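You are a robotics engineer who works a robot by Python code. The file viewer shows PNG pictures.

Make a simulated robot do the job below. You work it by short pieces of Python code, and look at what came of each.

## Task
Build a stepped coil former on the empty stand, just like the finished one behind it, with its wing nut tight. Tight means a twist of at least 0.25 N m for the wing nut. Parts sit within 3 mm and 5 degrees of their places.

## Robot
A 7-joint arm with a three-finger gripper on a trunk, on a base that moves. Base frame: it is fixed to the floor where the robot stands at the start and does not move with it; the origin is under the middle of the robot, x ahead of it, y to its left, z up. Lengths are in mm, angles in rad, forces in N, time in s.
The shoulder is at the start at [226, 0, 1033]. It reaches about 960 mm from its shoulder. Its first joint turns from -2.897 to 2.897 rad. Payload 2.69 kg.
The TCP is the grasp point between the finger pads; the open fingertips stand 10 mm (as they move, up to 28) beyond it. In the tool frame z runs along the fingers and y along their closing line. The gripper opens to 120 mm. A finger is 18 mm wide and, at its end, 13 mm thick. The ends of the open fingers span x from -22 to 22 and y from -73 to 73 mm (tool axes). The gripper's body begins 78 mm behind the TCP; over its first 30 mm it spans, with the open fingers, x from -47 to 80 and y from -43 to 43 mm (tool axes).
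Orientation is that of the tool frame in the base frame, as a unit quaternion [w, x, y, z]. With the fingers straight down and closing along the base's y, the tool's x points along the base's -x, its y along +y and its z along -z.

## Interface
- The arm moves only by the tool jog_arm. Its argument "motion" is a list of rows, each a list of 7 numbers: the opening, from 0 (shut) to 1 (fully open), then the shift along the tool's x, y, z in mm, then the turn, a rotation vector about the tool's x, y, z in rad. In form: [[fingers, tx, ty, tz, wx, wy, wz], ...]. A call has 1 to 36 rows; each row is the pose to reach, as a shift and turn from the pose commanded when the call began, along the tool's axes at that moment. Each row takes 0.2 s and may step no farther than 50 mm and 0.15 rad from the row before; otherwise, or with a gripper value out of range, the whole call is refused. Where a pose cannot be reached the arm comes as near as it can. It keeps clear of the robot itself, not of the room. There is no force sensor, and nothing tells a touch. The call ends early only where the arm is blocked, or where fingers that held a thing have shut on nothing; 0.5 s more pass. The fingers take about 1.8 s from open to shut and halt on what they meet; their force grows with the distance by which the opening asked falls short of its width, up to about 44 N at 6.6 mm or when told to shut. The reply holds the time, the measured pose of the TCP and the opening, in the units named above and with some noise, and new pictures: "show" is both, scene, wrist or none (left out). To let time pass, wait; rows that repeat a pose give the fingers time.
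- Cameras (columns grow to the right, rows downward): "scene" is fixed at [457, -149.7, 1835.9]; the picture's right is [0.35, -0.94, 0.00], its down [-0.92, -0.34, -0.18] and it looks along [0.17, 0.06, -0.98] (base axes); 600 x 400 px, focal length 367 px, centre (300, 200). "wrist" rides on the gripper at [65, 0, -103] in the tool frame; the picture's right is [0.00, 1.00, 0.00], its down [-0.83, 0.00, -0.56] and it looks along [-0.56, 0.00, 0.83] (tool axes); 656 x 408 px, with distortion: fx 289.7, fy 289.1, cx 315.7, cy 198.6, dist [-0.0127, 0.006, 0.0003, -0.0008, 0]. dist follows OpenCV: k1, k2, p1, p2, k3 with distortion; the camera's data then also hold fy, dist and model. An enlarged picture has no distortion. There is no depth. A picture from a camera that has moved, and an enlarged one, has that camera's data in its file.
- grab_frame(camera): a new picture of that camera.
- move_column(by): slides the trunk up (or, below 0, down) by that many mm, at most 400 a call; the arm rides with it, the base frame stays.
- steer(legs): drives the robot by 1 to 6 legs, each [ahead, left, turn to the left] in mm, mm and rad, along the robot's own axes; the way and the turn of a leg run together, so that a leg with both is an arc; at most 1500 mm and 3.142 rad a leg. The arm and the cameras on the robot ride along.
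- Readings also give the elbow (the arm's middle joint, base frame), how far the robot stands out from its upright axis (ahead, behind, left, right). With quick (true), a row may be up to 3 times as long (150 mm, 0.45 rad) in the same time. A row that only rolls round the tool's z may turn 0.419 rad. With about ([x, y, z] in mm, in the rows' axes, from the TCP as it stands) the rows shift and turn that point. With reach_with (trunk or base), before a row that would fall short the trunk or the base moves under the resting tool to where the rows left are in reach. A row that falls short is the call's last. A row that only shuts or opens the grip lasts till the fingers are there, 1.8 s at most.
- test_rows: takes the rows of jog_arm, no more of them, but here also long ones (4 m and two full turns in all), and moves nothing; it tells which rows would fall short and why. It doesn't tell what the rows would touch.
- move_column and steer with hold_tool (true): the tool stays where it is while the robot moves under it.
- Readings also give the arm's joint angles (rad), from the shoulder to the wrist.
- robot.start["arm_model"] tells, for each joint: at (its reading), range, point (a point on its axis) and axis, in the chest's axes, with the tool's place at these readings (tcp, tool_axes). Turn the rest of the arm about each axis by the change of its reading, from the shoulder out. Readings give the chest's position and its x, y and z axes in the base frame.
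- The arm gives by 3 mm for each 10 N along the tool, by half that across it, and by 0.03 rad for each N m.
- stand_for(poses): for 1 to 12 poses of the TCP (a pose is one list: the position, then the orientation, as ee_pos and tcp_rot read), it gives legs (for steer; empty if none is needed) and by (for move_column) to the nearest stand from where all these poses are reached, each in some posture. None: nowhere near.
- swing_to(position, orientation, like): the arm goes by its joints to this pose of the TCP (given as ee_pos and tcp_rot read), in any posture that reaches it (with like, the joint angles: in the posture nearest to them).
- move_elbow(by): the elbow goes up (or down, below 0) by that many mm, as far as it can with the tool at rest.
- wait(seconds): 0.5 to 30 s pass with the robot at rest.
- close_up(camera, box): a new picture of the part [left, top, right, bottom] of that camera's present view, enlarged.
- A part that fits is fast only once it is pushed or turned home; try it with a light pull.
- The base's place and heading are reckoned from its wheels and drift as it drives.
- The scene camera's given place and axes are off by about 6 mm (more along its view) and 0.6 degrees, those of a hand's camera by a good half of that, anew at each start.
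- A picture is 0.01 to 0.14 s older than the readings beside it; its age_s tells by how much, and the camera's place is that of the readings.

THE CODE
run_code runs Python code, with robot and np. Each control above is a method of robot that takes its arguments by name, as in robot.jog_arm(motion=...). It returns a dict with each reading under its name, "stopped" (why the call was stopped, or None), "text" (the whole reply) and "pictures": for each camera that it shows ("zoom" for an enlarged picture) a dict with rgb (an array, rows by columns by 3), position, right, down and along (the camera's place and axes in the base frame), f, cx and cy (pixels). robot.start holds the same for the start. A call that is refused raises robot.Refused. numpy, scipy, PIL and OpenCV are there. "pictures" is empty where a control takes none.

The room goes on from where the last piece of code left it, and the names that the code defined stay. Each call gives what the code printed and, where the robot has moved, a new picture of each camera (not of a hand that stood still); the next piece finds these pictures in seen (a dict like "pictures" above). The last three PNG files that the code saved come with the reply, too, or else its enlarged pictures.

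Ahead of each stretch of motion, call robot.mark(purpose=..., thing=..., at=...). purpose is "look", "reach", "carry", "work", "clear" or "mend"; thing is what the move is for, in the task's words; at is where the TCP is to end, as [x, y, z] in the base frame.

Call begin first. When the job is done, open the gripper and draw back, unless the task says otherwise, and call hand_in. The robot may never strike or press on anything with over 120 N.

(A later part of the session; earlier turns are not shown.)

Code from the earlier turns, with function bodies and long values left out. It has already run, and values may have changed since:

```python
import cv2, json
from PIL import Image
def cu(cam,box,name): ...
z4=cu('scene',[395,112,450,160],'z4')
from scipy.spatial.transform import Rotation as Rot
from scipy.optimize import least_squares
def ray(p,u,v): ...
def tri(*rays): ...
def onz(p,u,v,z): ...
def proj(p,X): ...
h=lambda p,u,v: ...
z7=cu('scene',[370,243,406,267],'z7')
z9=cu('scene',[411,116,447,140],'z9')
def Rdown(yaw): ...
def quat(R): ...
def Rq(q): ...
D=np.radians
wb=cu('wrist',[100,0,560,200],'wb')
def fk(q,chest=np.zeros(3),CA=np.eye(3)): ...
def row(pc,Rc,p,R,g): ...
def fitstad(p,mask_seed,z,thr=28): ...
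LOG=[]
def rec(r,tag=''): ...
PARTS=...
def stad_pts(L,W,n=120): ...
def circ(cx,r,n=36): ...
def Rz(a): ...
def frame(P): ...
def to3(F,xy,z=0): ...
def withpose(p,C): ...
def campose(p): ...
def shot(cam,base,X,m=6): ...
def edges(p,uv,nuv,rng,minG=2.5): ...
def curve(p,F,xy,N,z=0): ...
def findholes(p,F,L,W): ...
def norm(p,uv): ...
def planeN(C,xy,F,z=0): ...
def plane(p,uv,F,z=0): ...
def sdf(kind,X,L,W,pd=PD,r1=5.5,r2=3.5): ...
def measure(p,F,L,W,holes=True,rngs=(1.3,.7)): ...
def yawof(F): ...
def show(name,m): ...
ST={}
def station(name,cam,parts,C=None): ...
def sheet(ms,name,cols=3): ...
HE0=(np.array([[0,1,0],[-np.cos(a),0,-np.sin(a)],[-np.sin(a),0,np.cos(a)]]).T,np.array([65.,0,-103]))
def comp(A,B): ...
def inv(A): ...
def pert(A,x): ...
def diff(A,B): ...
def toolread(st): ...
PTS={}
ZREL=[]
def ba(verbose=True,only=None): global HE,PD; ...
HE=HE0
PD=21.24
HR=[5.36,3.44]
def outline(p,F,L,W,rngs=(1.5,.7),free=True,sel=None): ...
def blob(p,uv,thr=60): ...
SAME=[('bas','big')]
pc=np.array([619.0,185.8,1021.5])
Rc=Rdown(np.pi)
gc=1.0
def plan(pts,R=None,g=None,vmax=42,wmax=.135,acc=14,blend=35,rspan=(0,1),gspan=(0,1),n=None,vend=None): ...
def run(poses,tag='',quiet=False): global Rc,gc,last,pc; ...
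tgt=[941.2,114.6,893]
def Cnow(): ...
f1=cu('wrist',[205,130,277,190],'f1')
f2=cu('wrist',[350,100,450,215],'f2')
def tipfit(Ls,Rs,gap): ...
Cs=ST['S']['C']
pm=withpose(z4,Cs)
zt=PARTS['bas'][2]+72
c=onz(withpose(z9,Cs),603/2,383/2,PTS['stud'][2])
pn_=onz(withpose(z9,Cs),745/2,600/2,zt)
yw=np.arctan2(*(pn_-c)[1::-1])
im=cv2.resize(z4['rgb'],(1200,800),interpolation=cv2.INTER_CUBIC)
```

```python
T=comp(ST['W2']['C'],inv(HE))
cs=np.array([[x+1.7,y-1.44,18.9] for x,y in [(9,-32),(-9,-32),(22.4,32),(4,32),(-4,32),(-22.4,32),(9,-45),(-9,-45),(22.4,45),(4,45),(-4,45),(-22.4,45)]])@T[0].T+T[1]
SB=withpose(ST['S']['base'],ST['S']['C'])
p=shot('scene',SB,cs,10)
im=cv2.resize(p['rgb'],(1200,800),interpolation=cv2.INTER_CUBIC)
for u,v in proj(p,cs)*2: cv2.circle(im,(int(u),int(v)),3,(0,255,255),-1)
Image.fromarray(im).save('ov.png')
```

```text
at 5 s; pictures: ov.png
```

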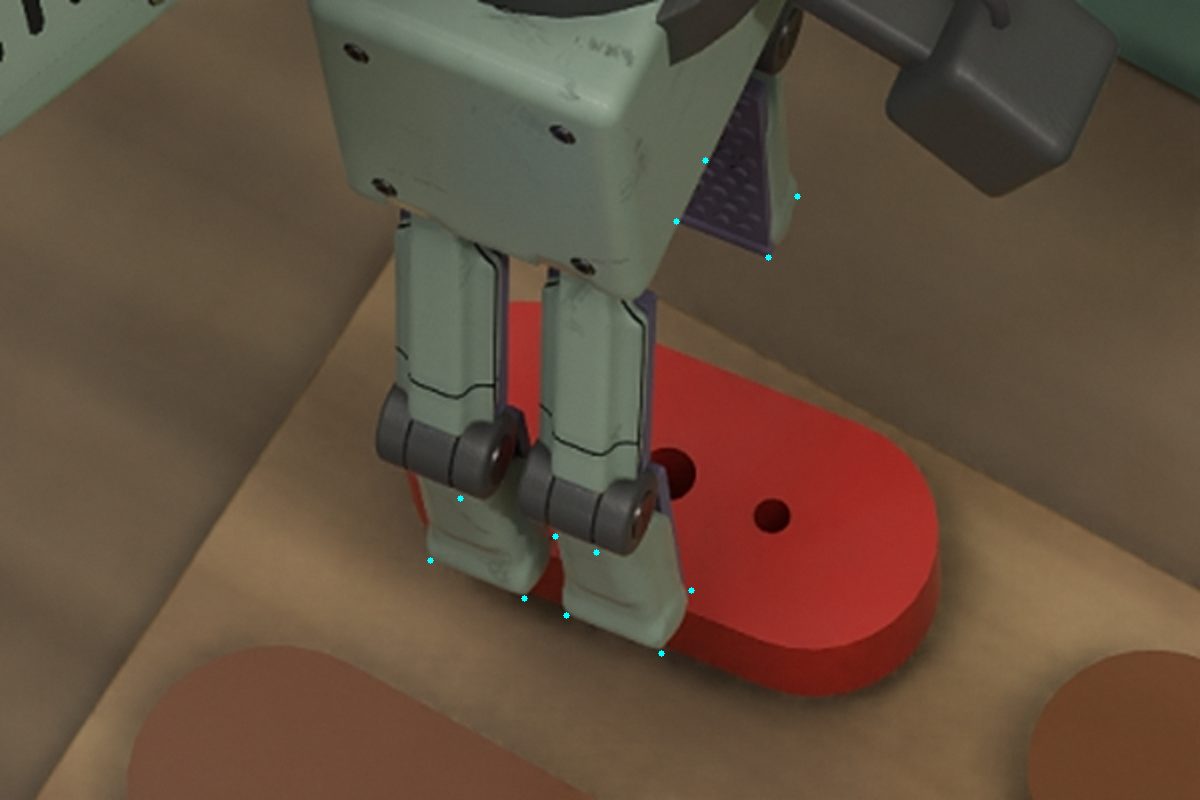

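```python
PCAM=inv(HE)[0]@np.array([1.72,-1.43,18.93])+inv(HE)[1]
BASRC='''
def ba(verbose=True,only=None):
    global HE,PD
    sn=[s for s in ST if ST[s]['obs'] or ST[s].get('pts')];pn=[k for k in PARTS if any(k in ST[s]['obs'] for s in sn)];qn=list(PTS)
    x0=np.r_[diff(HE,HE0),PD,HR,np.zeros(6*len(sn)),np.concatenate([PARTS[k][:6] for k in pn]),np.concatenate([PTS[k] for k in qn]) if qn else []]
    o1=9;o2=o1+6*len(sn);o3=o2+6*len(pn)
    blocks=[]
    def f(x):
        H=pert(HE0,x[:6]);return np.r_[(H[0]@PCAM+H[1]-[0,0,26.35])/[.4,.4,.1],x[3:6]/.005]
    blocks.append((list(range(6)),f))
    for i,s in enumerate(sn):
        st=ST[s];ci=list(range(o1+6*i,o1+6*i+6))
        if st['cam']=='scene' or st['log'] is None:
            blocks.append((ci,lambda x,st=st,ci=ci:diff(pert(st['C'],x[ci]),st['given'])/[15,15,15,.012,.012,.015]))
        else:
            T1=toolread(st);T2=comp(st['given'],inv(HE0))
            def f(x,st=st,ci=ci,T1=T1,T2=T2):
                T=comp(pert(st['C'],x[ci]),inv(pert(HE0,x[:6])))
                return np.r_[diff(T,T1)/[.5,.5,.5,.002,.002,.002],diff(T,T2)/[1,1,1,.004,.004,.004]]*st.get('w',1)
            blocks.append((ci+list(range(6)),f))
        for k,m in st['obs'].items():
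            pi=list(range(o2+6*pn.index(k),o2+6*pn.index(k)+6))
            sg=np.hypot(1.0/m['pic']['f'],.0002)
            def f(x,st=st,ci=ci,pi=pi,m=m,sg=sg):
                C=pert(st['C'],x[ci]);P=x[pi];F=frame(P)
                return np.concatenate([sdf(e,planeN(C,m['E'][e],F),P[4],P[5],*x[6:9]) for e in m['E']])/sg/np.linalg.norm(C[1]-F[1])
            blocks.append((ci+pi+[6,7,8],f))
        for k,(xy,sg) in st.get('pts',{}).items():
            qi=list(range(o3+3*qn.index(k),o3+3*qn.index(k)+3))
            def f(x,st=st,ci=ci,qi=qi,xy=xy,sg=sg):
                C=pert(st['C'],x[ci]);c=C[0].T@(x[qi]-C[1]);return (c[:2]/c[2]-xy)/sg
            blocks.append((ci+qi,f))
    for a,b,dz,sg in ZREL:
        if a in pn and b in pn:
            ia,ib=o2+6*pn.index(a)+2,o2+6*pn.index(b)+2
            blocks.append(([ia,ib],lambda x,ia=ia,ib=ib,dz=dz,sg=sg:np.array([(x[ia]-x[ib]-dz)/sg])))
    for a,b in SAME:
        if a in pn and b in pn:
            ia,ib=o2+6*pn.index(a)+4,o2+6*pn.index(b)+4
            blocks.append(([ia,ia+1,ib,ib+1],lambda x,ia=ia,ib=ib:(x[ia:ia+2]-x[ib:ib+2])/.03))
    if 'bas' in pn:
        ib=o2+6*pn.index('bas')
        for k,on in (('stud',0),('pin',1)):
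            if k in qn:
                iq=o3+3*qn.index(k)
                blocks.append(([ib,ib+1,ib+3,iq,iq+1,6],lambda x,iq=iq,on=on,ib=ib:(x[iq:iq+2]-x[ib:ib+2]-on*x[6]*np.array([np.cos(x[ib+3]),np.sin(x[ib+3])]))/.1))
    x=x0.copy()
    for it in range(8):
        H=np.eye(len(x))*1e-6;g=np.zeros(len(x));cost=0
        for idx,f in blocks:
            r0=f(x);J=np.zeros((len(r0),len(idx)))
            for j,ii in enumerate(idx):
                y=x.copy();y[ii]+=1e-6;J[:,j]=(f(y)-r0)/1e-6
            H[np.ix_(idx,idx)]+=J.T@J;g[idx]+=J.T@r0;cost+=r0@r0
        dx=-np.linalg.solve(H,g);x+=dx
        if np.abs(dx).max()<1e-2:break
    sd=np.sqrt(np.diag(np.linalg.inv(H)))
    HE=pert(HE0,x[:6]);PD=x[6];HR[:]=x[7:9]
    for i,s in enumerate(sn): ST[s]['C']=pert(ST[s]['C'],x[o1+6*i:o1+6*i+6])
    for i,k in enumerate(pn): PARTS[k][:6]=x[o2+6*i:o2+6*i+6]
    for i,k in enumerate(qn): PTS[k]=x[o3+3*i:o3+3*i+3]
    print('cost',round(cost,1),'HE',x[:3],x[3:6]*1000,'sd',sd[3:6]*1000,'PD',x[6:9])
    if verbose:
        for i,k in enumerate(pn):
            if only is None or k in only: P=PARTS[k];print(k,np.array(P[:3]),round(np.degrees(P[3]),2),np.array(P[4:6]),sd[o2+6*i:o2+6*i+3])
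        for i,k in enumerate(qn):
            if only is None or k in only: print(k,PTS[k],sd[o3+3*i:o3+3*i+3])
        for s in sn:
            if only is not None and s not in only: continue
            st=ST[s]
            if st['cam']=='wrist' and st['log']:
                T=comp(st['C'],inv(HE));d=diff(T,toolread(st));e=diff(T,(st['log']['Rc'],st['log']['pc'])) if st['log']['pc'] is not None else d*0
                print(s,'vis-read',d[:3],d[3:]*1000,'vis-cmd',e[:3],e[3:]*1000)
            else: d=diff(st['C'],st['given']);print(s,d[:3],d[3:]*1000)
'''
exec(BASRC)
ba()
```

```text
cost 180.4 HE [-5.69  1.09  7.49] [0.86 4.28 2.48] sd [1.33 1.36 2.45] PD [20.99  5.28  3.38]
red [944.71 114.46 831.9 ] -92.92 [103.87  46.06] [0.58 0.53 0.56]
big [863.58 134.73 819.94] -99.95 [111.73  54.03] [0.48 0.44 0.57]
grn [853.71  -8.25 824.03] -104.08 [87.81 38.11] [0.68 0.58 0.57]
mid [923.15 -11.25 819.95] -99.94 [95.77 46.05] [0.74 0.63 0.58]
yel [778.59  85.06 823.98] -179.37 [71.91 30.09] [0.5  0.46 0.57]
sml [772.88 -63.41 812.02] -93.04 [79.76 38.05] [0.76 0.67 0.6 ]
blu [783.27 150.4  832.01] 80.03 [59.88 24.12] [0.43 0.41 0.55]
bas [ 554.01 -343.53  817.28] -99.57 [111.74  54.02] [1.39 1.34 1.42]
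stud [ 554.   -343.53  905.43] [1.39 1.34 1.36]
pin [ 550.51 -364.23  888.94] [1.44 1.38 1.32]
S [ -1.13  -0.5  -11.21] [ 0.89  7.71 -2.06]
W1 vis-read [ 0.05 -0.27  0.09] [-0.35  0.27  0.62] vis-cmd [ 0. -0.  0.] [-0.  0.  0.]
W0 [ 3.7   1.95 -7.62] [-3.02  6.47 -8.8 ]
W2 vis-read [0.24 0.01 0.6 ] [-0.79  0.17  1.64] vis-cmd [-0.36 -0.49 -0.2 ] [-0.79  0.17 -2.15]
at 5 s; pictures: none, as the robot has not moved
```

```python
tgt=[945.0,114.8,846]
robot.mark(purpose='reach',thing='red block',at=tgt)
ps=plan([[945,114.8,868],tgt],Rdown(D(-92.85)),vmax=20,acc=10)
ps.append((ps[-1][0],ps[-1][1],41.5/120))
run(ps,'grip red')
DIM=dict(red=(104,46.1,18),big=(111.9,54.1,6),grn=(88,38.15,18),mid=(95.9,46.1,6),yel=(72,30.1,18),sml=(79.9,38.1,6))
def inhand(k,ztop,G=None,save=True):
    # pose of the part's top face in the tool frame (6 dof), from the wrist camera
    L,W,t=DIM[k];base=withpose(robot.grab_frame(camera='wrist')['pictures']['wrist'],HE)
    F=G or (np.diag([1.,-1,-1]),np.array([0,0,ztop]))
    p=shot('wrist',base,to3(F,stad_pts(L+6,W+6,24)[0]),3);p2=shot('wrist',base,to3(F,np.array([[-9,-9],[28,9]])),3)
    F=findholes(p,F,L,W) or F
    for rg in (1.5,.8,.5):
        E=[]
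        xy,N=stad_pts(L,W,160);kk=~((xy[:,0]<26)&(np.abs(xy[:,1])>W/2-1.5))
        for kind,pp,(a,b) in (('o',p,(xy[kk],N[kk])),('h',p2,circ(0,5.28,48)),('p',p2,circ(21,3.39,36))):
            e,ok=edges(pp,*curve(pp,F,a,b),max(2,rg*pp['f']/130));E.append((kind,norm(pp,e[ok])))
        fn=lambda x:np.concatenate([sdf(kd,planeN(HE,e,pert(F,x)),L,W,21,5.28,3.39) for kd,e in E])
        s=least_squares(fn,np.zeros(6),loss='cauchy',f_scale=.1,x_scale=[1,1,1,.02,.02,.02]);res=fn(s.x);F=pert(F,s.x)
    rv=Rot.from_matrix(F[0]@np.diag([1.,-1,-1])).as_rotvec()
    print('in hand',k,F[1],'rot deg',np.degrees(rv),'rms',round(res[np.abs(res)<.3].std(),3),(np.abs(res)<.3).sum(),len(res))
    if save: sheet([dict(pic=p,E=dict(E)),dict(pic=p2,E=dict(E))],'ih',2)
    return F
G=inhand('red',14)
```

```text
grip red 6 rows; t 7.6 pos [944.9, 114.1, 845.1] err [-0.1 -0.7 -0.9] [ 0.    0.   -1.17] gap 45.8 ('q', [-0.895, 1.794, 1.707, 1.408, 1.326, 1.475, 1.133], 'chest', [263.1, -1.0, 1033.3])
in hand red [-0.49 -0.25 14.06] rot deg [-0.1  -0.18  0.1 ] rms 0.05 166 166
at 8 s; pictures: scene, wrist, ih.png
```

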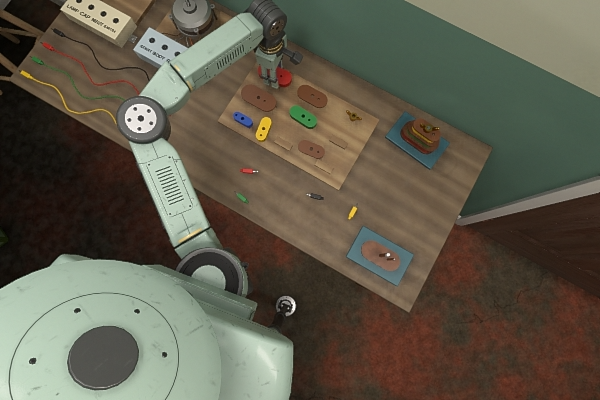

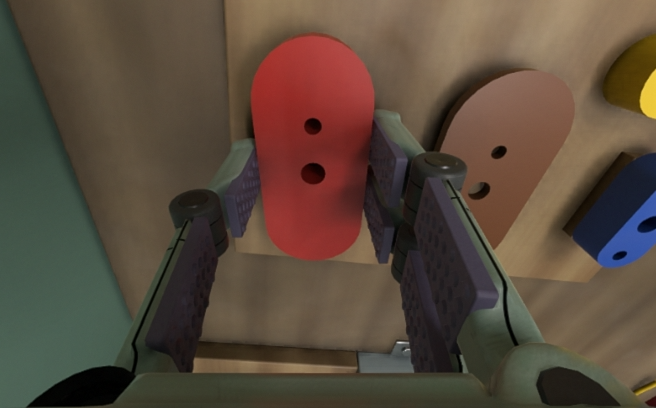

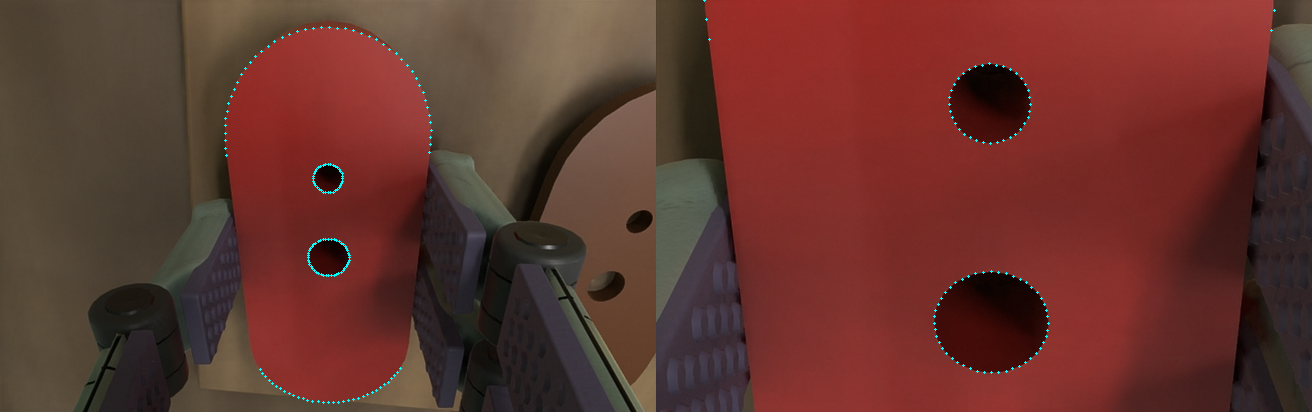

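```python
station('W3','wrist',['big'],Cnow())
Rs=Rdown(D(-99.57))
tgt=np.array([554,-343.5,952])-30*Rs[:,0]-42*Rs[:,1]
robot.mark(purpose='carry',thing='red block',at=[554,-343.5,849])
run(plan([[945,114.8,915],tgt],Rs,blend=45),'carry red')
G=inhand('red',14,G,save=False)
def standshot(name,pts=True):
    st=station(name,'wrist',[],Cnow());base=withpose(st['base'],st['C'])
    P=PARTS['bas'];st['pb']=shot('wrist',base,to3(frame(P),stad_pts(P[4]+10,P[5]+10,24)[0]),3)
    if pts: st['ps']=shot('wrist',base,np.array([PTS['stud'],PTS['pin']]),20)
    return st
st=standshot('W4')
def ov(p,X,name,sc=2,col=(0,255,255)):
    im=cv2.resize(p['rgb'],None,fx=sc,fy=sc,interpolation=cv2.INTER_CUBIC)
    for u,v in proj(p,X)*sc: cv2.circle(im,(int(u),int(v)),2,col,-1)
    Image.fromarray(im).save(name+'.png')
ov(st['pb'],to3(frame(PARTS['bas']),stad_pts(112,54,60)[0]),'o1')
ov(st['ps'],np.array([PTS['stud'],PTS['pin']]),'o2')
```

```text
big None
carry red 18 rows; t 11.6 pos [597.6, -321.2, 951.3] err [-2.8 -0.3 -0.7] [-3.05 -2.58 -1.49] gap 45.8 ('q', [-0.178, 1.913, 1.332, 2.079, 1.161, 1.602, -0.211], 'chest', [263.1, -1.1, 1033.5])
in hand red [-0.47 -0.26 14.13] rot deg [-0.03 -0.2   0.13] rms 0.055 164 164
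at 12 s; pictures: scene, wrist, o1.png, o2.png
```

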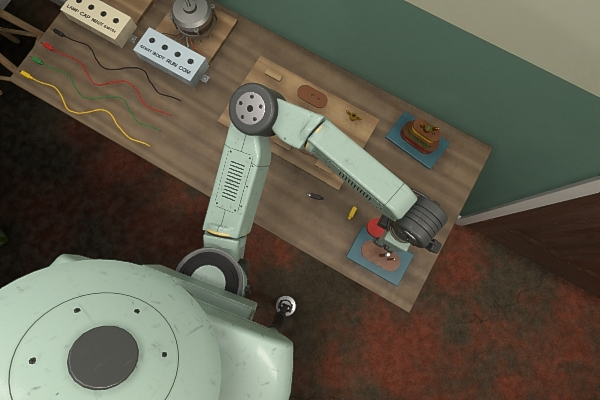

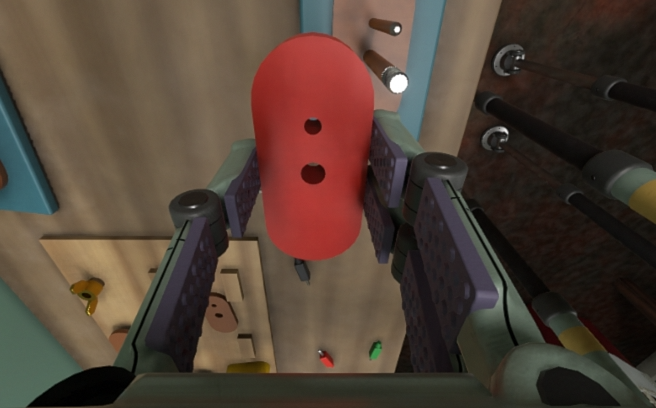

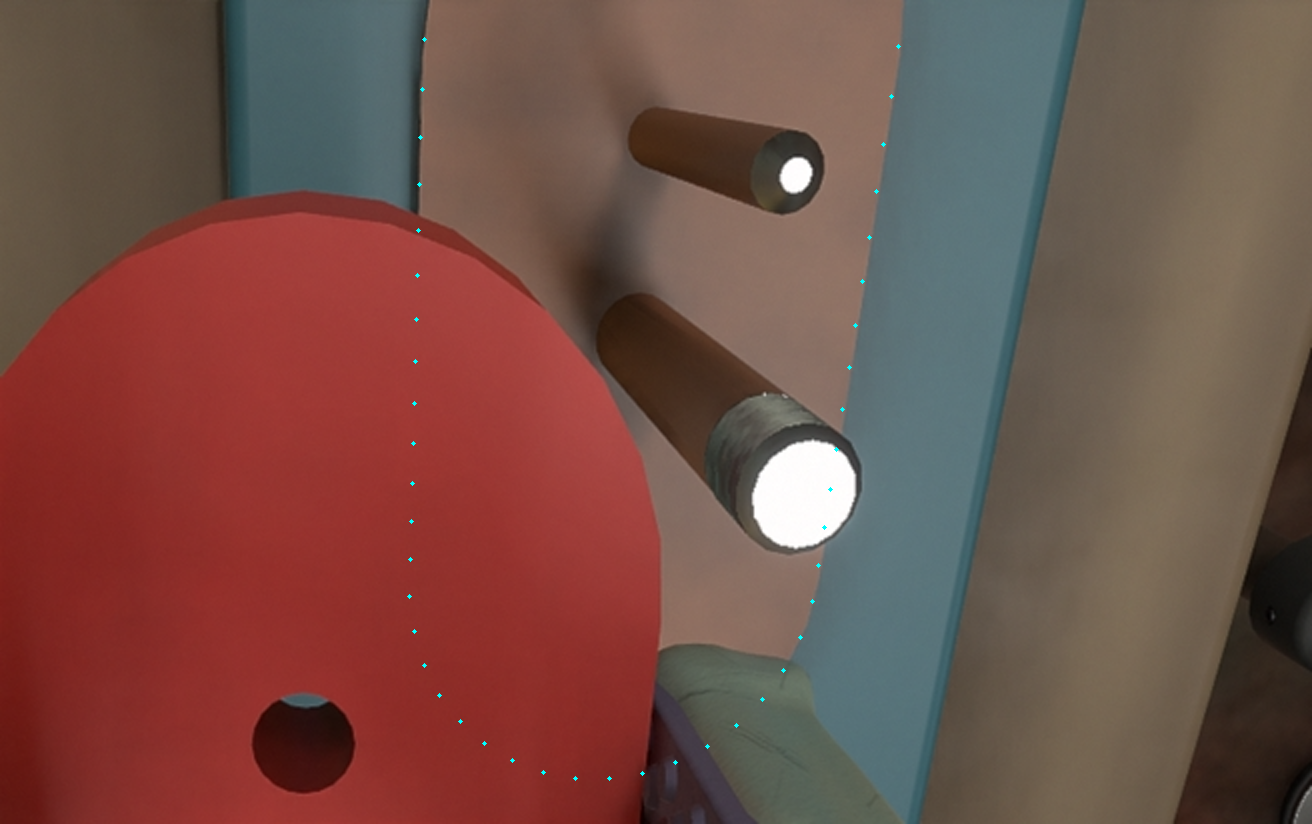

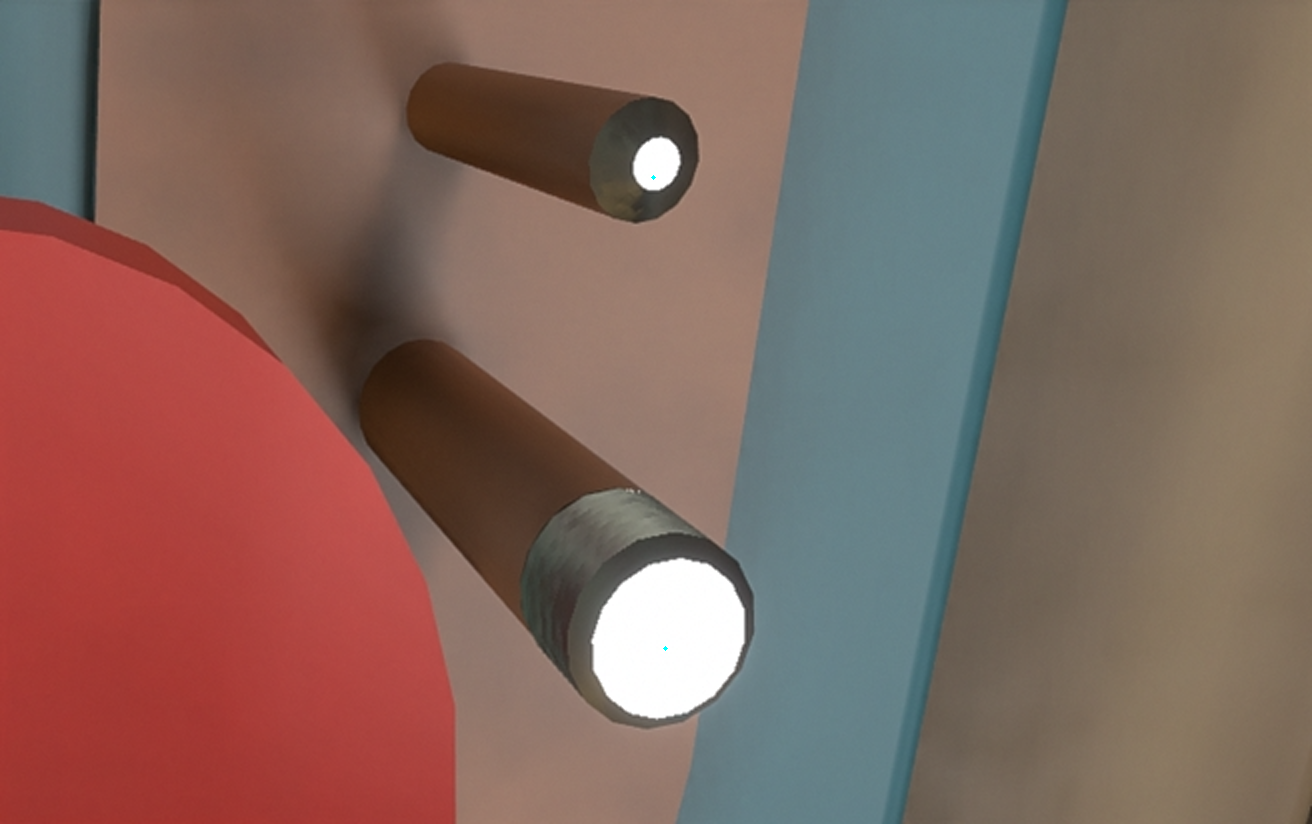

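```python
st=ST['W4']
a,ra=blob(st['ps'],(333,320),150);b,rb=blob(st['ps'],(328,82),150)
st['pts']={'stud':(norm(st['ps'],a),.0003),'pin':(norm(st['ps'],b),.0003)}
sel=lambda xy:((xy[:,1]<-20)&(xy[:,0]>-35)&(xy[:,0]<28))|((xy[:,1]>20)&(xy[:,0]>11)&(xy[:,0]<28))
def edgeobs(p,P,sel,rg=1.0,n=200):
    F=frame(P);xy,N=stad_pts(P[4],P[5],n);k=sel(xy)
    e,ok=edges(p,*curve(p,F,xy[k],N[k]),max(2,rg*p['f']/np.linalg.norm(F[1]-p['position'])))
    return dict(E={'o':norm(p,e[ok])},pic=p)
m=edgeobs(st['pb'],PARTS['bas'],sel,1.3);st['obs']['bas']=m
ba(only=['bas','stud','pin','W4','W2','S'])
print(sdf('o',planeN(st['C'],m['E']['o'],frame(PARTS['bas'])),*PARTS['bas'][4:6]))
T=comp(st['C'],inv(HE));Fw=comp(T,G)
SB=withpose(ST['S']['base'],ST['S']['C'])
p=shot('scene',SB,to3(Fw,stad_pts(124,66,24)[0]),3)
ov(p,to3(Fw,stad_pts(104,46.1,60)[0]),'o1')
```

```text
cost 207.0 HE [-5.61  0.96  7.51] [1.08 4.01 1.89] sd [1.19 1.32 1.64] PD [21.01  5.28  3.39]
bas [ 554.12 -344.17  818.5 ] -99.5 [111.8   54.07] [0.61 0.58 0.65]
stud [ 554.13 -344.17  906.26] [0.6  0.58 0.63]
pin [ 550.67 -364.88  889.84] [0.63 0.59 0.69]
S [-1.08 -0.12 -9.94] [-0.15  7.81 -1.34]
W2 vis-read [ 0.36 -0.02  0.68] [-0.99  0.42  1.9 ] vis-cmd [-0.24 -0.52 -0.12] [-0.99  0.42 -1.89]
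W4 vis-read [-0.    0.06  0.26] [ 0.59 -0.52 -0.2 ] vis-cmd [-2.81 -0.24 -0.44] [-2.46 -3.1  -1.69]
[ 0.    0.07  0.07 -0.79  0.85  0.45 -0.   -0.   -0.01 -0.01 -0.01 -0.01 -0.01 -0.01 -0.01 -0.01 -0.01  0.05  0.05 -0.01 -0.01 -0.01 -0.01 -0.01
 -0.01  0.05 -0.01  0.05  0.05 -0.01  0.05 -0.01 -0.01  0.13  0.14  0.02  0.02  0.02  0.08  0.03  0.03 -0.03 -0.09 -0.03 -0.13 -0.16 -0.05]
at 12 s; pictures: o1.png
```

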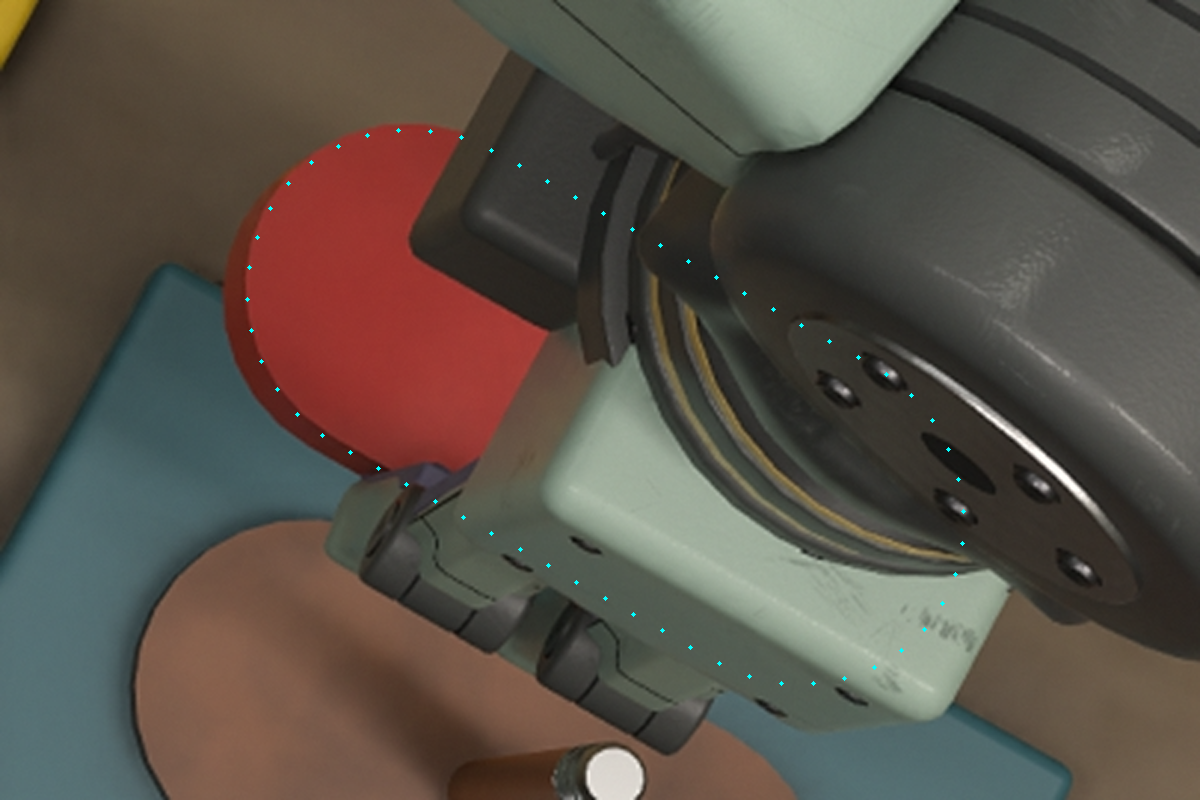

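```python
pS4=p
st=ST['W4'];base=withpose(st['base'],st['C'])
P=PARTS['sml'];q=shot('wrist',base,to3(frame(P),stad_pts(P[4]+10,P[5]+10,24)[0]),3);st['psml']=q
ov(q,to3(frame(P),np.r_[stad_pts(P[4],P[5],60)[0],circ(0,5.28,12)[0],circ(21,3.4,12)[0]]),'o1')
Fb=frame(PARTS['bas']);q=withpose(st['ps'],st['C'])
hs=PTS['stud'][2]-Fb[1][2];hp=PTS['pin'][2]-Fb[1][2]
X=np.r_[to3(Fb,circ(0,5,24)[0]),to3(Fb,circ(21,3,16)[0]),to3(Fb,circ(0,4.2,24)[0],hs),to3(Fb,circ(21,1.2,12)[0],hp),to3(Fb,stad_pts(111.8,54.07,100)[0])]
ov(q,X,'o2',col=(255,0,255))
ov(withpose(z7,ST['S']['C']),X,'o3',col=(255,0,255))
```

```text
at 12 s; pictures: o1.png, o2.png, o3.png
```

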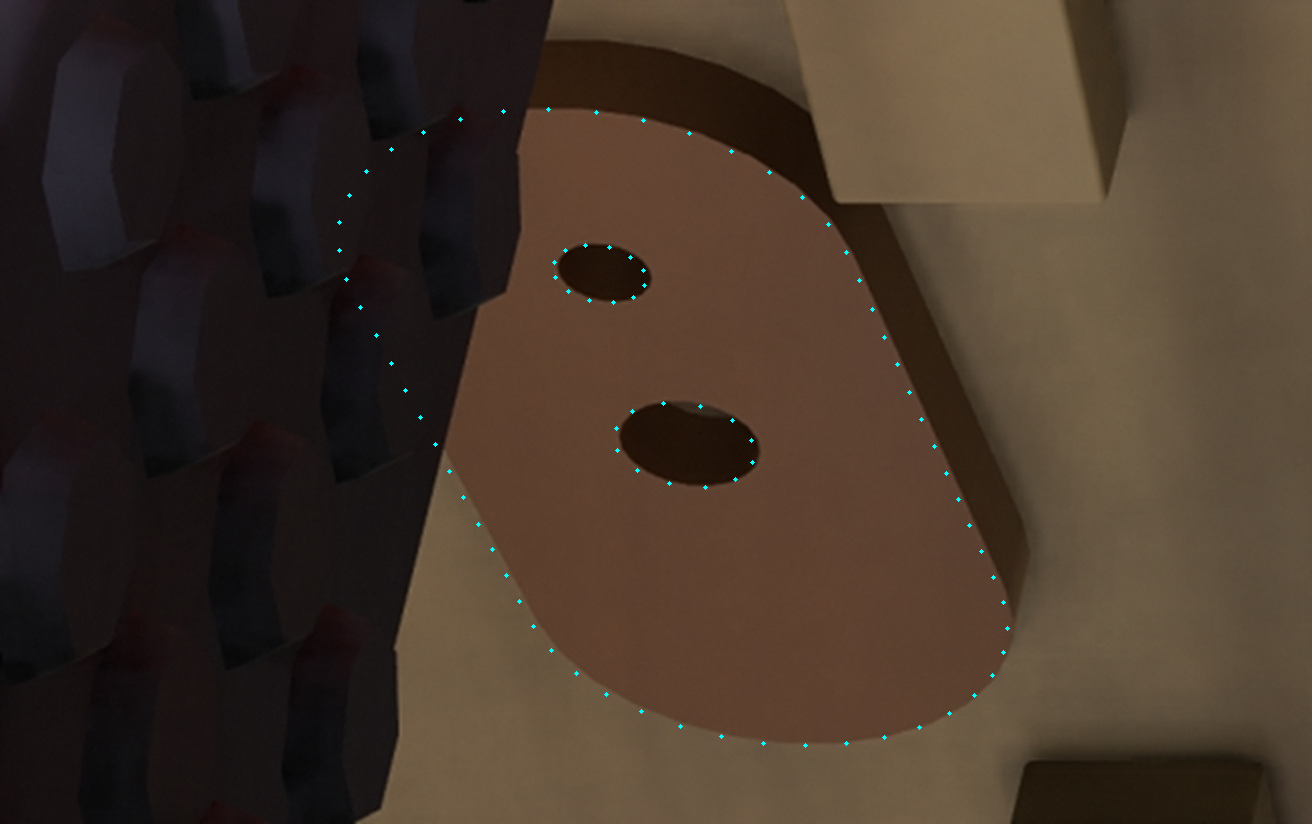

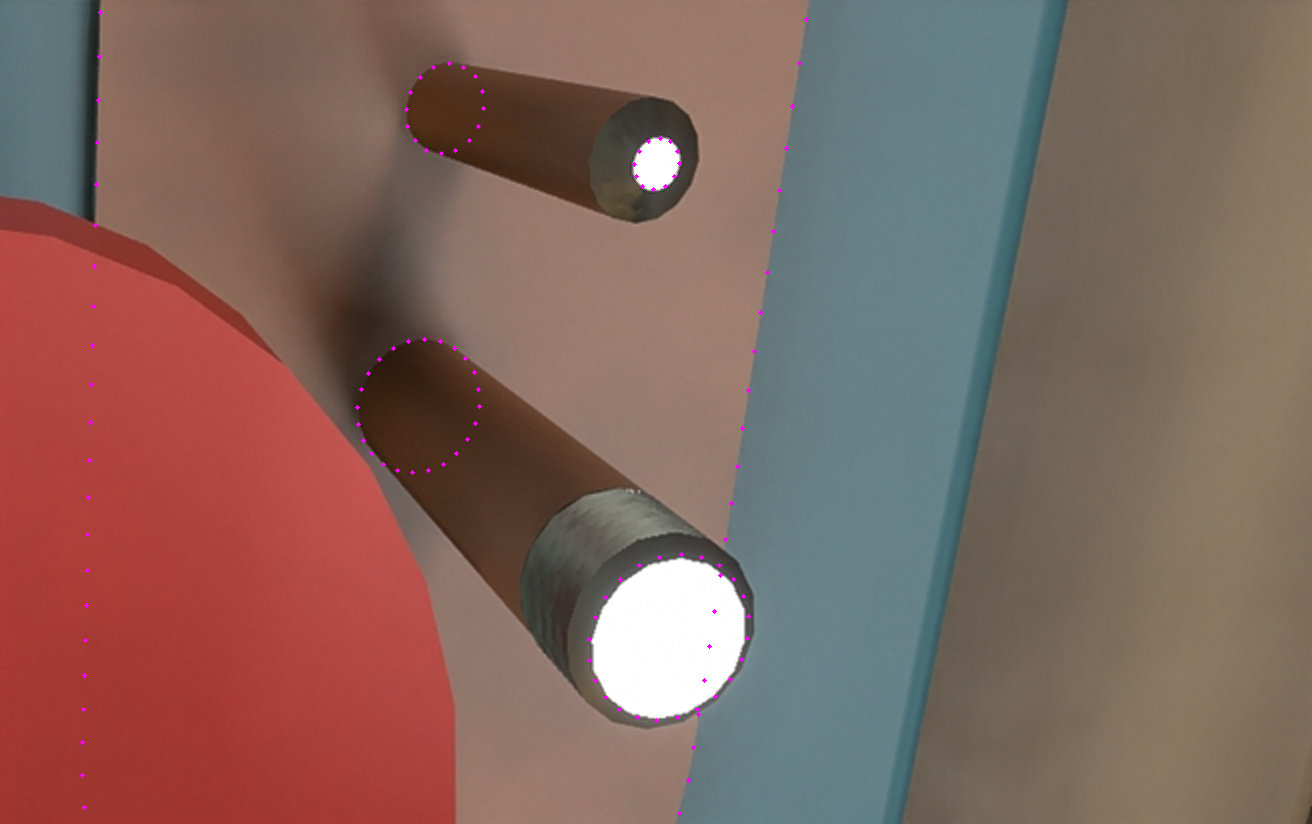

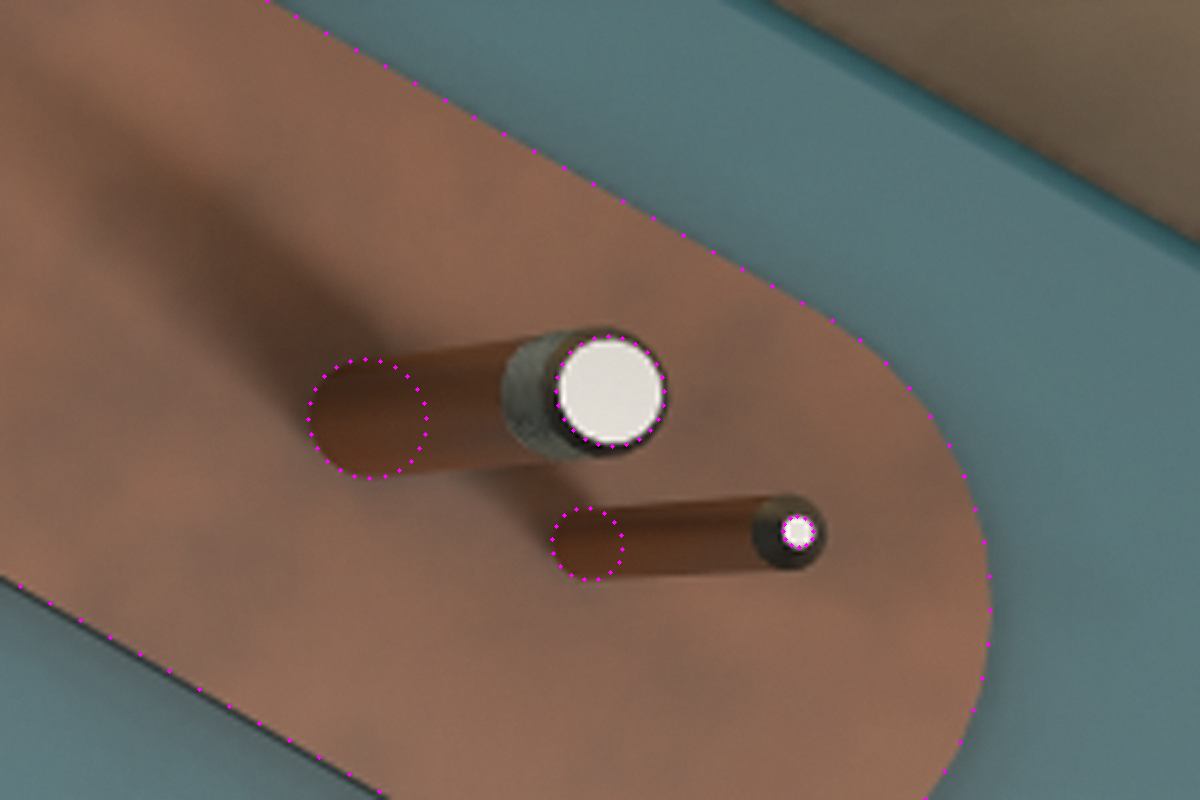

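```python
old=ST['W4']['pts'].copy()
st=standshot('W4b')
a,ra=blob(st['ps'],proj(st['ps'],PTS['stud']),150);b,rb=blob(st['ps'],proj(st['ps'],PTS['pin']),150)
st['pts']={'stud':(norm(st['ps'],a),.0003),'pin':(norm(st['ps'],b),.0003)}
print((st['pts']['stud'][0]-old['stud'][0])*140,(st['pts']['pin'][0]-old['pin'][0])*140,ra,rb,diff(st['given'],ST['W4']['given']),st['base']['age_s'],ST['W4']['base']['age_s'])
```

```text
[ 0.01 -0.  ] [ 0.01 -0.01] 38.26935832139887 12.11366408361762 [0. 0. 0. 0. 0. 0.] 0.023 0.023
at 12 s; pictures: 089_zoom.png, 090_zoom.png
```

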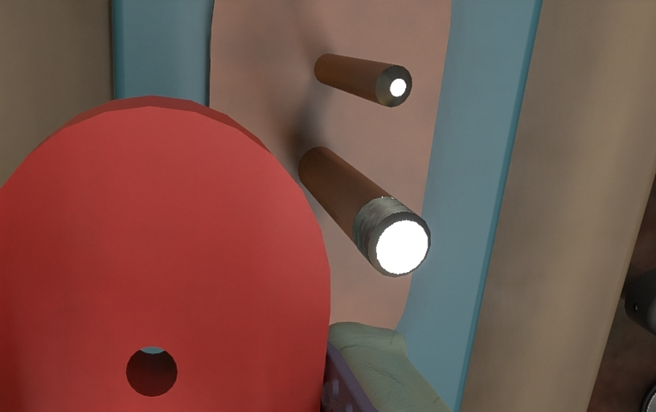

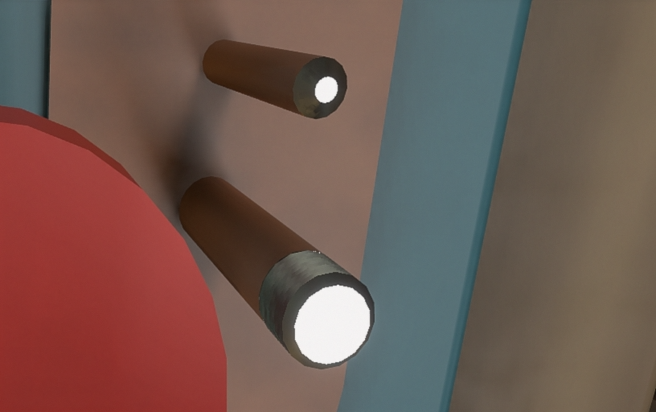

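```python
del ST['W4b']
X=np.r_[to3(Fb,circ(0,4.1,24)[0],hs),to3(Fb,stad_pts(111.8,54.07,100)[0]),to3(Fw,stad_pts(104,46.1,100)[0]),to3(Fw,stad_pts(104,46.1,100)[0],-18)]
p=shot('scene',SB,np.r_[to3(Fw,np.array([[-55,-25],[-55,25]])),to3(Fb,np.array([[-58,0],[10,10]]))],1)
print(p['age_s'])
ov(p,X,'o1')
```

```text
0.122
at 12 s; pictures: o1.png
```

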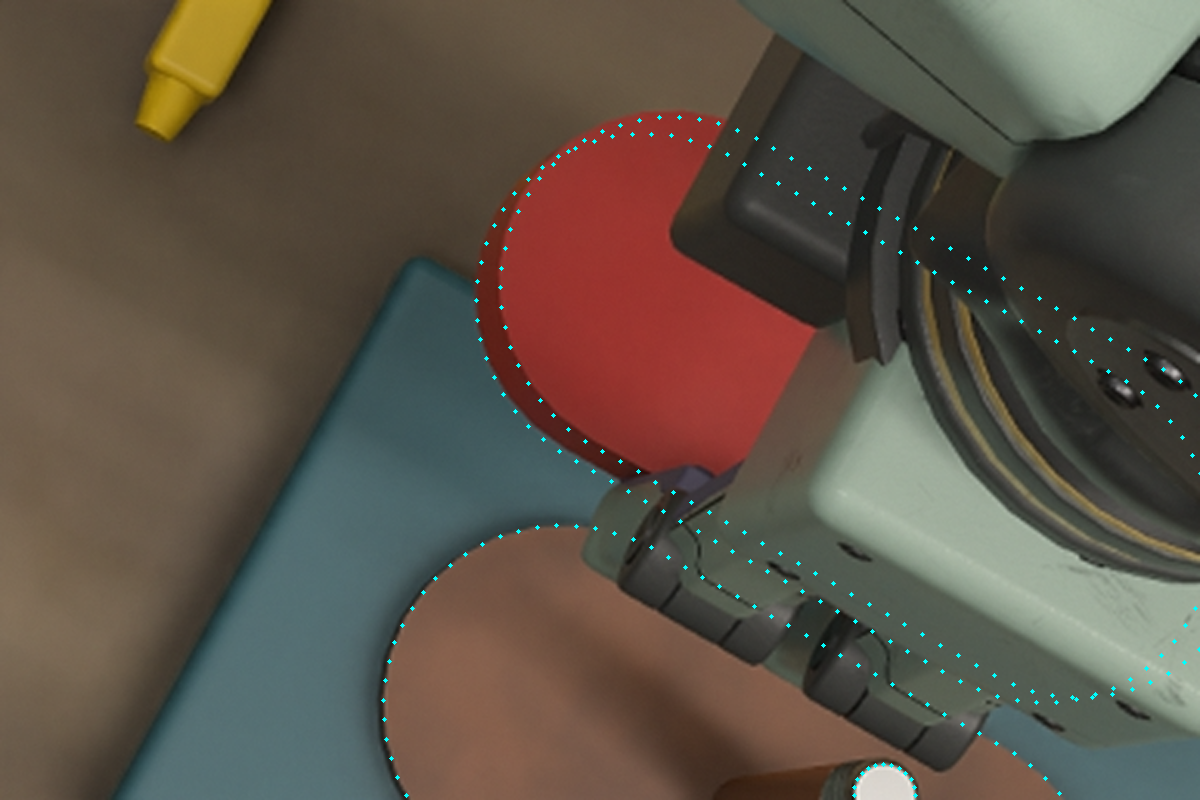

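```python
ST['W4']['w']=.6
def want(k,G,zbot):
    # true tool pose that puts the held part upright on the stud's axis with its underside at zbot
    P=PARTS['bas'];return comp((Rz(P[3]),np.array([PTS['stud'][0],PTS['stud'][1],zbot+DIM[k][2]])),inv(G))
OFF=np.array([-1.8,-.3,-.5,-.0015,-.0015,-.002])
Tw=pert(want('red',G,PTS['stud'][2]+4),-OFF)
run(plan([Tw[1]+[1,.5,5],Tw[1]],Tw[0],vmax=16,acc=4.5,blend=10),'hover red')
def scenecheck(k,G,xmax=-31,name='o1'):
    L,W,t=DIM[k];r=LOG[-1]['r'];T=(Rq(r['tcp_rot']),np.array(r['ee_pos']));T2=pert((Rc,pc),OFF)
    T=pert(T2,diff(T,T2)*.5);Fw=comp(T,G)
    SB=withpose(ST['S']['base'],ST['S']['C'])
    p=shot('scene',SB,to3(Fw,np.array([[-L/2-8,-W/2-4],[-L/2-8,W/2+4],[-15,-W/2-4],[-15,W/2+4]])),1);F=Fw
    xy,N=stad_pts(L,W,240);kk=xy[:,0]<xmax
    for rg in (1.5,.6):
        e,ok=edges(p,*curve(p,F,xy[kk],N[kk]),rg*p['f']/930);E=norm(p,e[ok])
        fn=lambda x:sdf('o',planeN(campose(p),E,(F[0],F[1]+[x[0],x[1],0])),L,W)
        s=least_squares(fn,np.zeros(2),loss='cauchy',f_scale=.1);res=fn(s.x);F=(F[0],F[1]+[s.x[0],s.x[1],0])
    b=to3(F,[0,0],-t)[0]
    print('scene: underside hole - stud',b-PTS['stud'],'rms',round(res.std(),2),len(res),'age',p['age_s'],'| by readings',to3(comp((Rq(r['tcp_rot']),np.array(r['ee_pos'])),G),[0,0],-t)[0]-PTS['stud'])
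    ov(p,to3(F,xy[kk][::2]),name)
    return b-PTS['stud']
e=scenecheck('red',G,-36)
```

```text
hover red 7 rows; t 13.4 pos [554.6, -345.0, 943.7] err [-1.   -0.76  0.81] [-0.26  4.39  3.05] gap 45.8 ('q', [-0.056, 1.873, 1.326, 2.098, 1.185, 1.616, -0.36], 'chest', [263.2, -1.0, 1033.3])
scene: underside hole - stud [ 0.87 -0.    4.65] rms 0.07 53 age 0.127 | by readings [ 0.61 -0.42  5.31]
at 13 s; pictures: scene, wrist, o1.png
```

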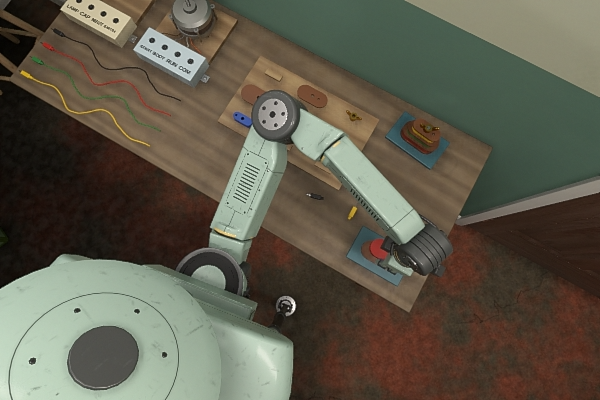

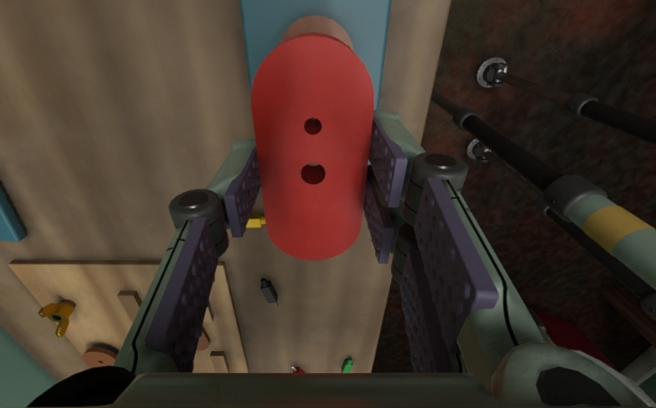

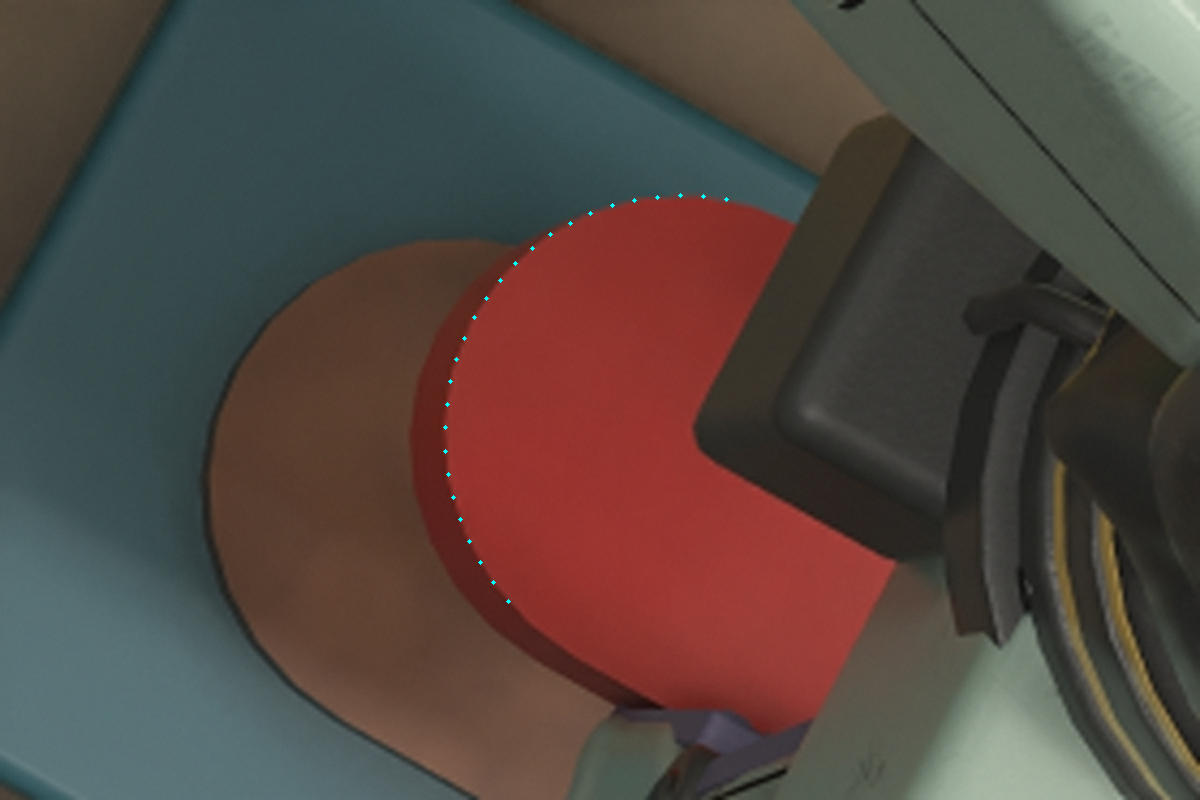

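```python
st=station('W5','wrist',[],Cnow());base=withpose(st['base'],st['C'])
P=PARTS['bas'];pb=shot('wrist',base,to3(frame(P),np.array([[62,-32],[62,32],[25,-32],[25,32]])),2)
m=edgeobs(pb,P,lambda xy:xy[:,0]>39,1.5,300);st['obs']['bas']=m
P=PARTS['mid'];pm=shot('wrist',base,to3(frame(P),np.array([[55,-30],[55,30],[0,-30],[0,30]])),2)
m2=edgeobs(pm,P,lambda xy:(xy[:,0]>30)&(xy[:,1]<12),2.0,300);st['obs']['mid']=m2
ba(only=['bas','stud','pin','W4','W5'])
for k in st['obs']: print(k,sdf('o',planeN(st['C'],st['obs'][k]['E']['o'],frame(PARTS[k])),*PARTS[k][4:6]).std())
Fw=comp(comp(st['C'],inv(HE)),G);print(to3(Fw,[0,0],-18)[0]-PTS['stud'],diff(Fw,frame(PARTS['bas']))[3:]*1000)
ph=shot('wrist',withpose(base,HE),to3(G,np.array([[-8,-8],[8,8]])),2)
sheet([m,m2,dict(pic=ph,E={})],'sh')
```

```text
cost 252.4 HE [-5.48  1.01  7.52] [0.79 3.81 3.13] sd [1.16 1.19 1.36] PD [21.02  5.29  3.39]
bas [ 553.72 -344.45  817.67] -99.54 [111.88  54.11] [0.53 0.51 0.59]
stud [ 553.73 -344.46  905.66] [0.53 0.51 0.66]
pin [ 550.24 -365.17  889.24] [0.54 0.53 0.7 ]
W4 vis-read [-0.36 -0.22 -0.22] [ 0.73 -1.28 -0.41] vis-cmd [-3.17 -0.52 -0.92] [-2.32 -3.86 -1.9 ]
W5 vis-read [0.16 0.34 0.17] [ 0.39  0.26 -1.3 ] vis-cmd [-0.84 -0.42  0.98] [0.14 4.64 1.75]
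bas 0.052473895366860465
mid 0.18031536913093812
[1.17 0.23 6.08] [1.64 6.14 4.46]
at 13 s; pictures: sh.png
```

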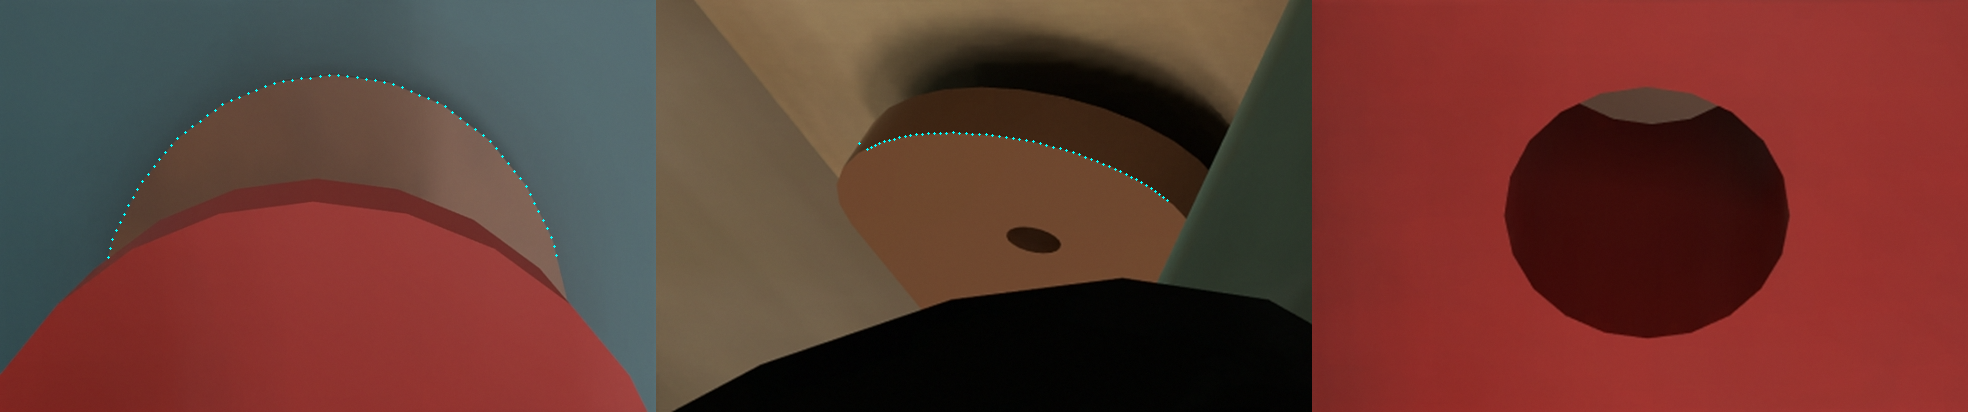

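```python
p1=pc+[-1.0,-.1,-2.5];p2=pc+[-1.0,-.1,-13]
r=run([(p1,Rc,gc),(p1+[0,0,-2],Rc,gc),(p1+[0,0,-5.5],Rc,gc),(p2,Rc,gc)],'enter',True)
G2=inhand('red',14,G,save=False)
ez=r['ee_pos'][2]-pc[2]+G[1][2]-G2[1][2]
print('held back by',ez)
if ez<2.2:
    r=run(plan([pc+[0,0,-17]],vmax=8,acc=4),'pin',True)
    G2=inhand('red',14,G,save=False)
```

```text
enter 4 rows; t 14.8 pos [554.4, -344.8, 929.8] err [-0.2  -0.46 -0.09] [-0.26  4.39  3.05] gap 45.8 
in hand red [-0.31 -0.38 14.13] rot deg [-0.29 -0.19  0.16] rms 0.051 165 165
held back by -0.09315001843604342
pin 5 rows; t 16.2 pos [552.8, -344.2, 914.1] err [-1.8   0.14  1.21] [-0.49  1.57  3.05] gap 45.8 
in hand red [-0.33 -0.35 14.15] rot deg [-0.05 -0.21  0.11] rms 0.075 143 148
at 16 s; pictures: scene, wrist, 104_zoom.png, 108_zoom.png, 109_zoom.png
```

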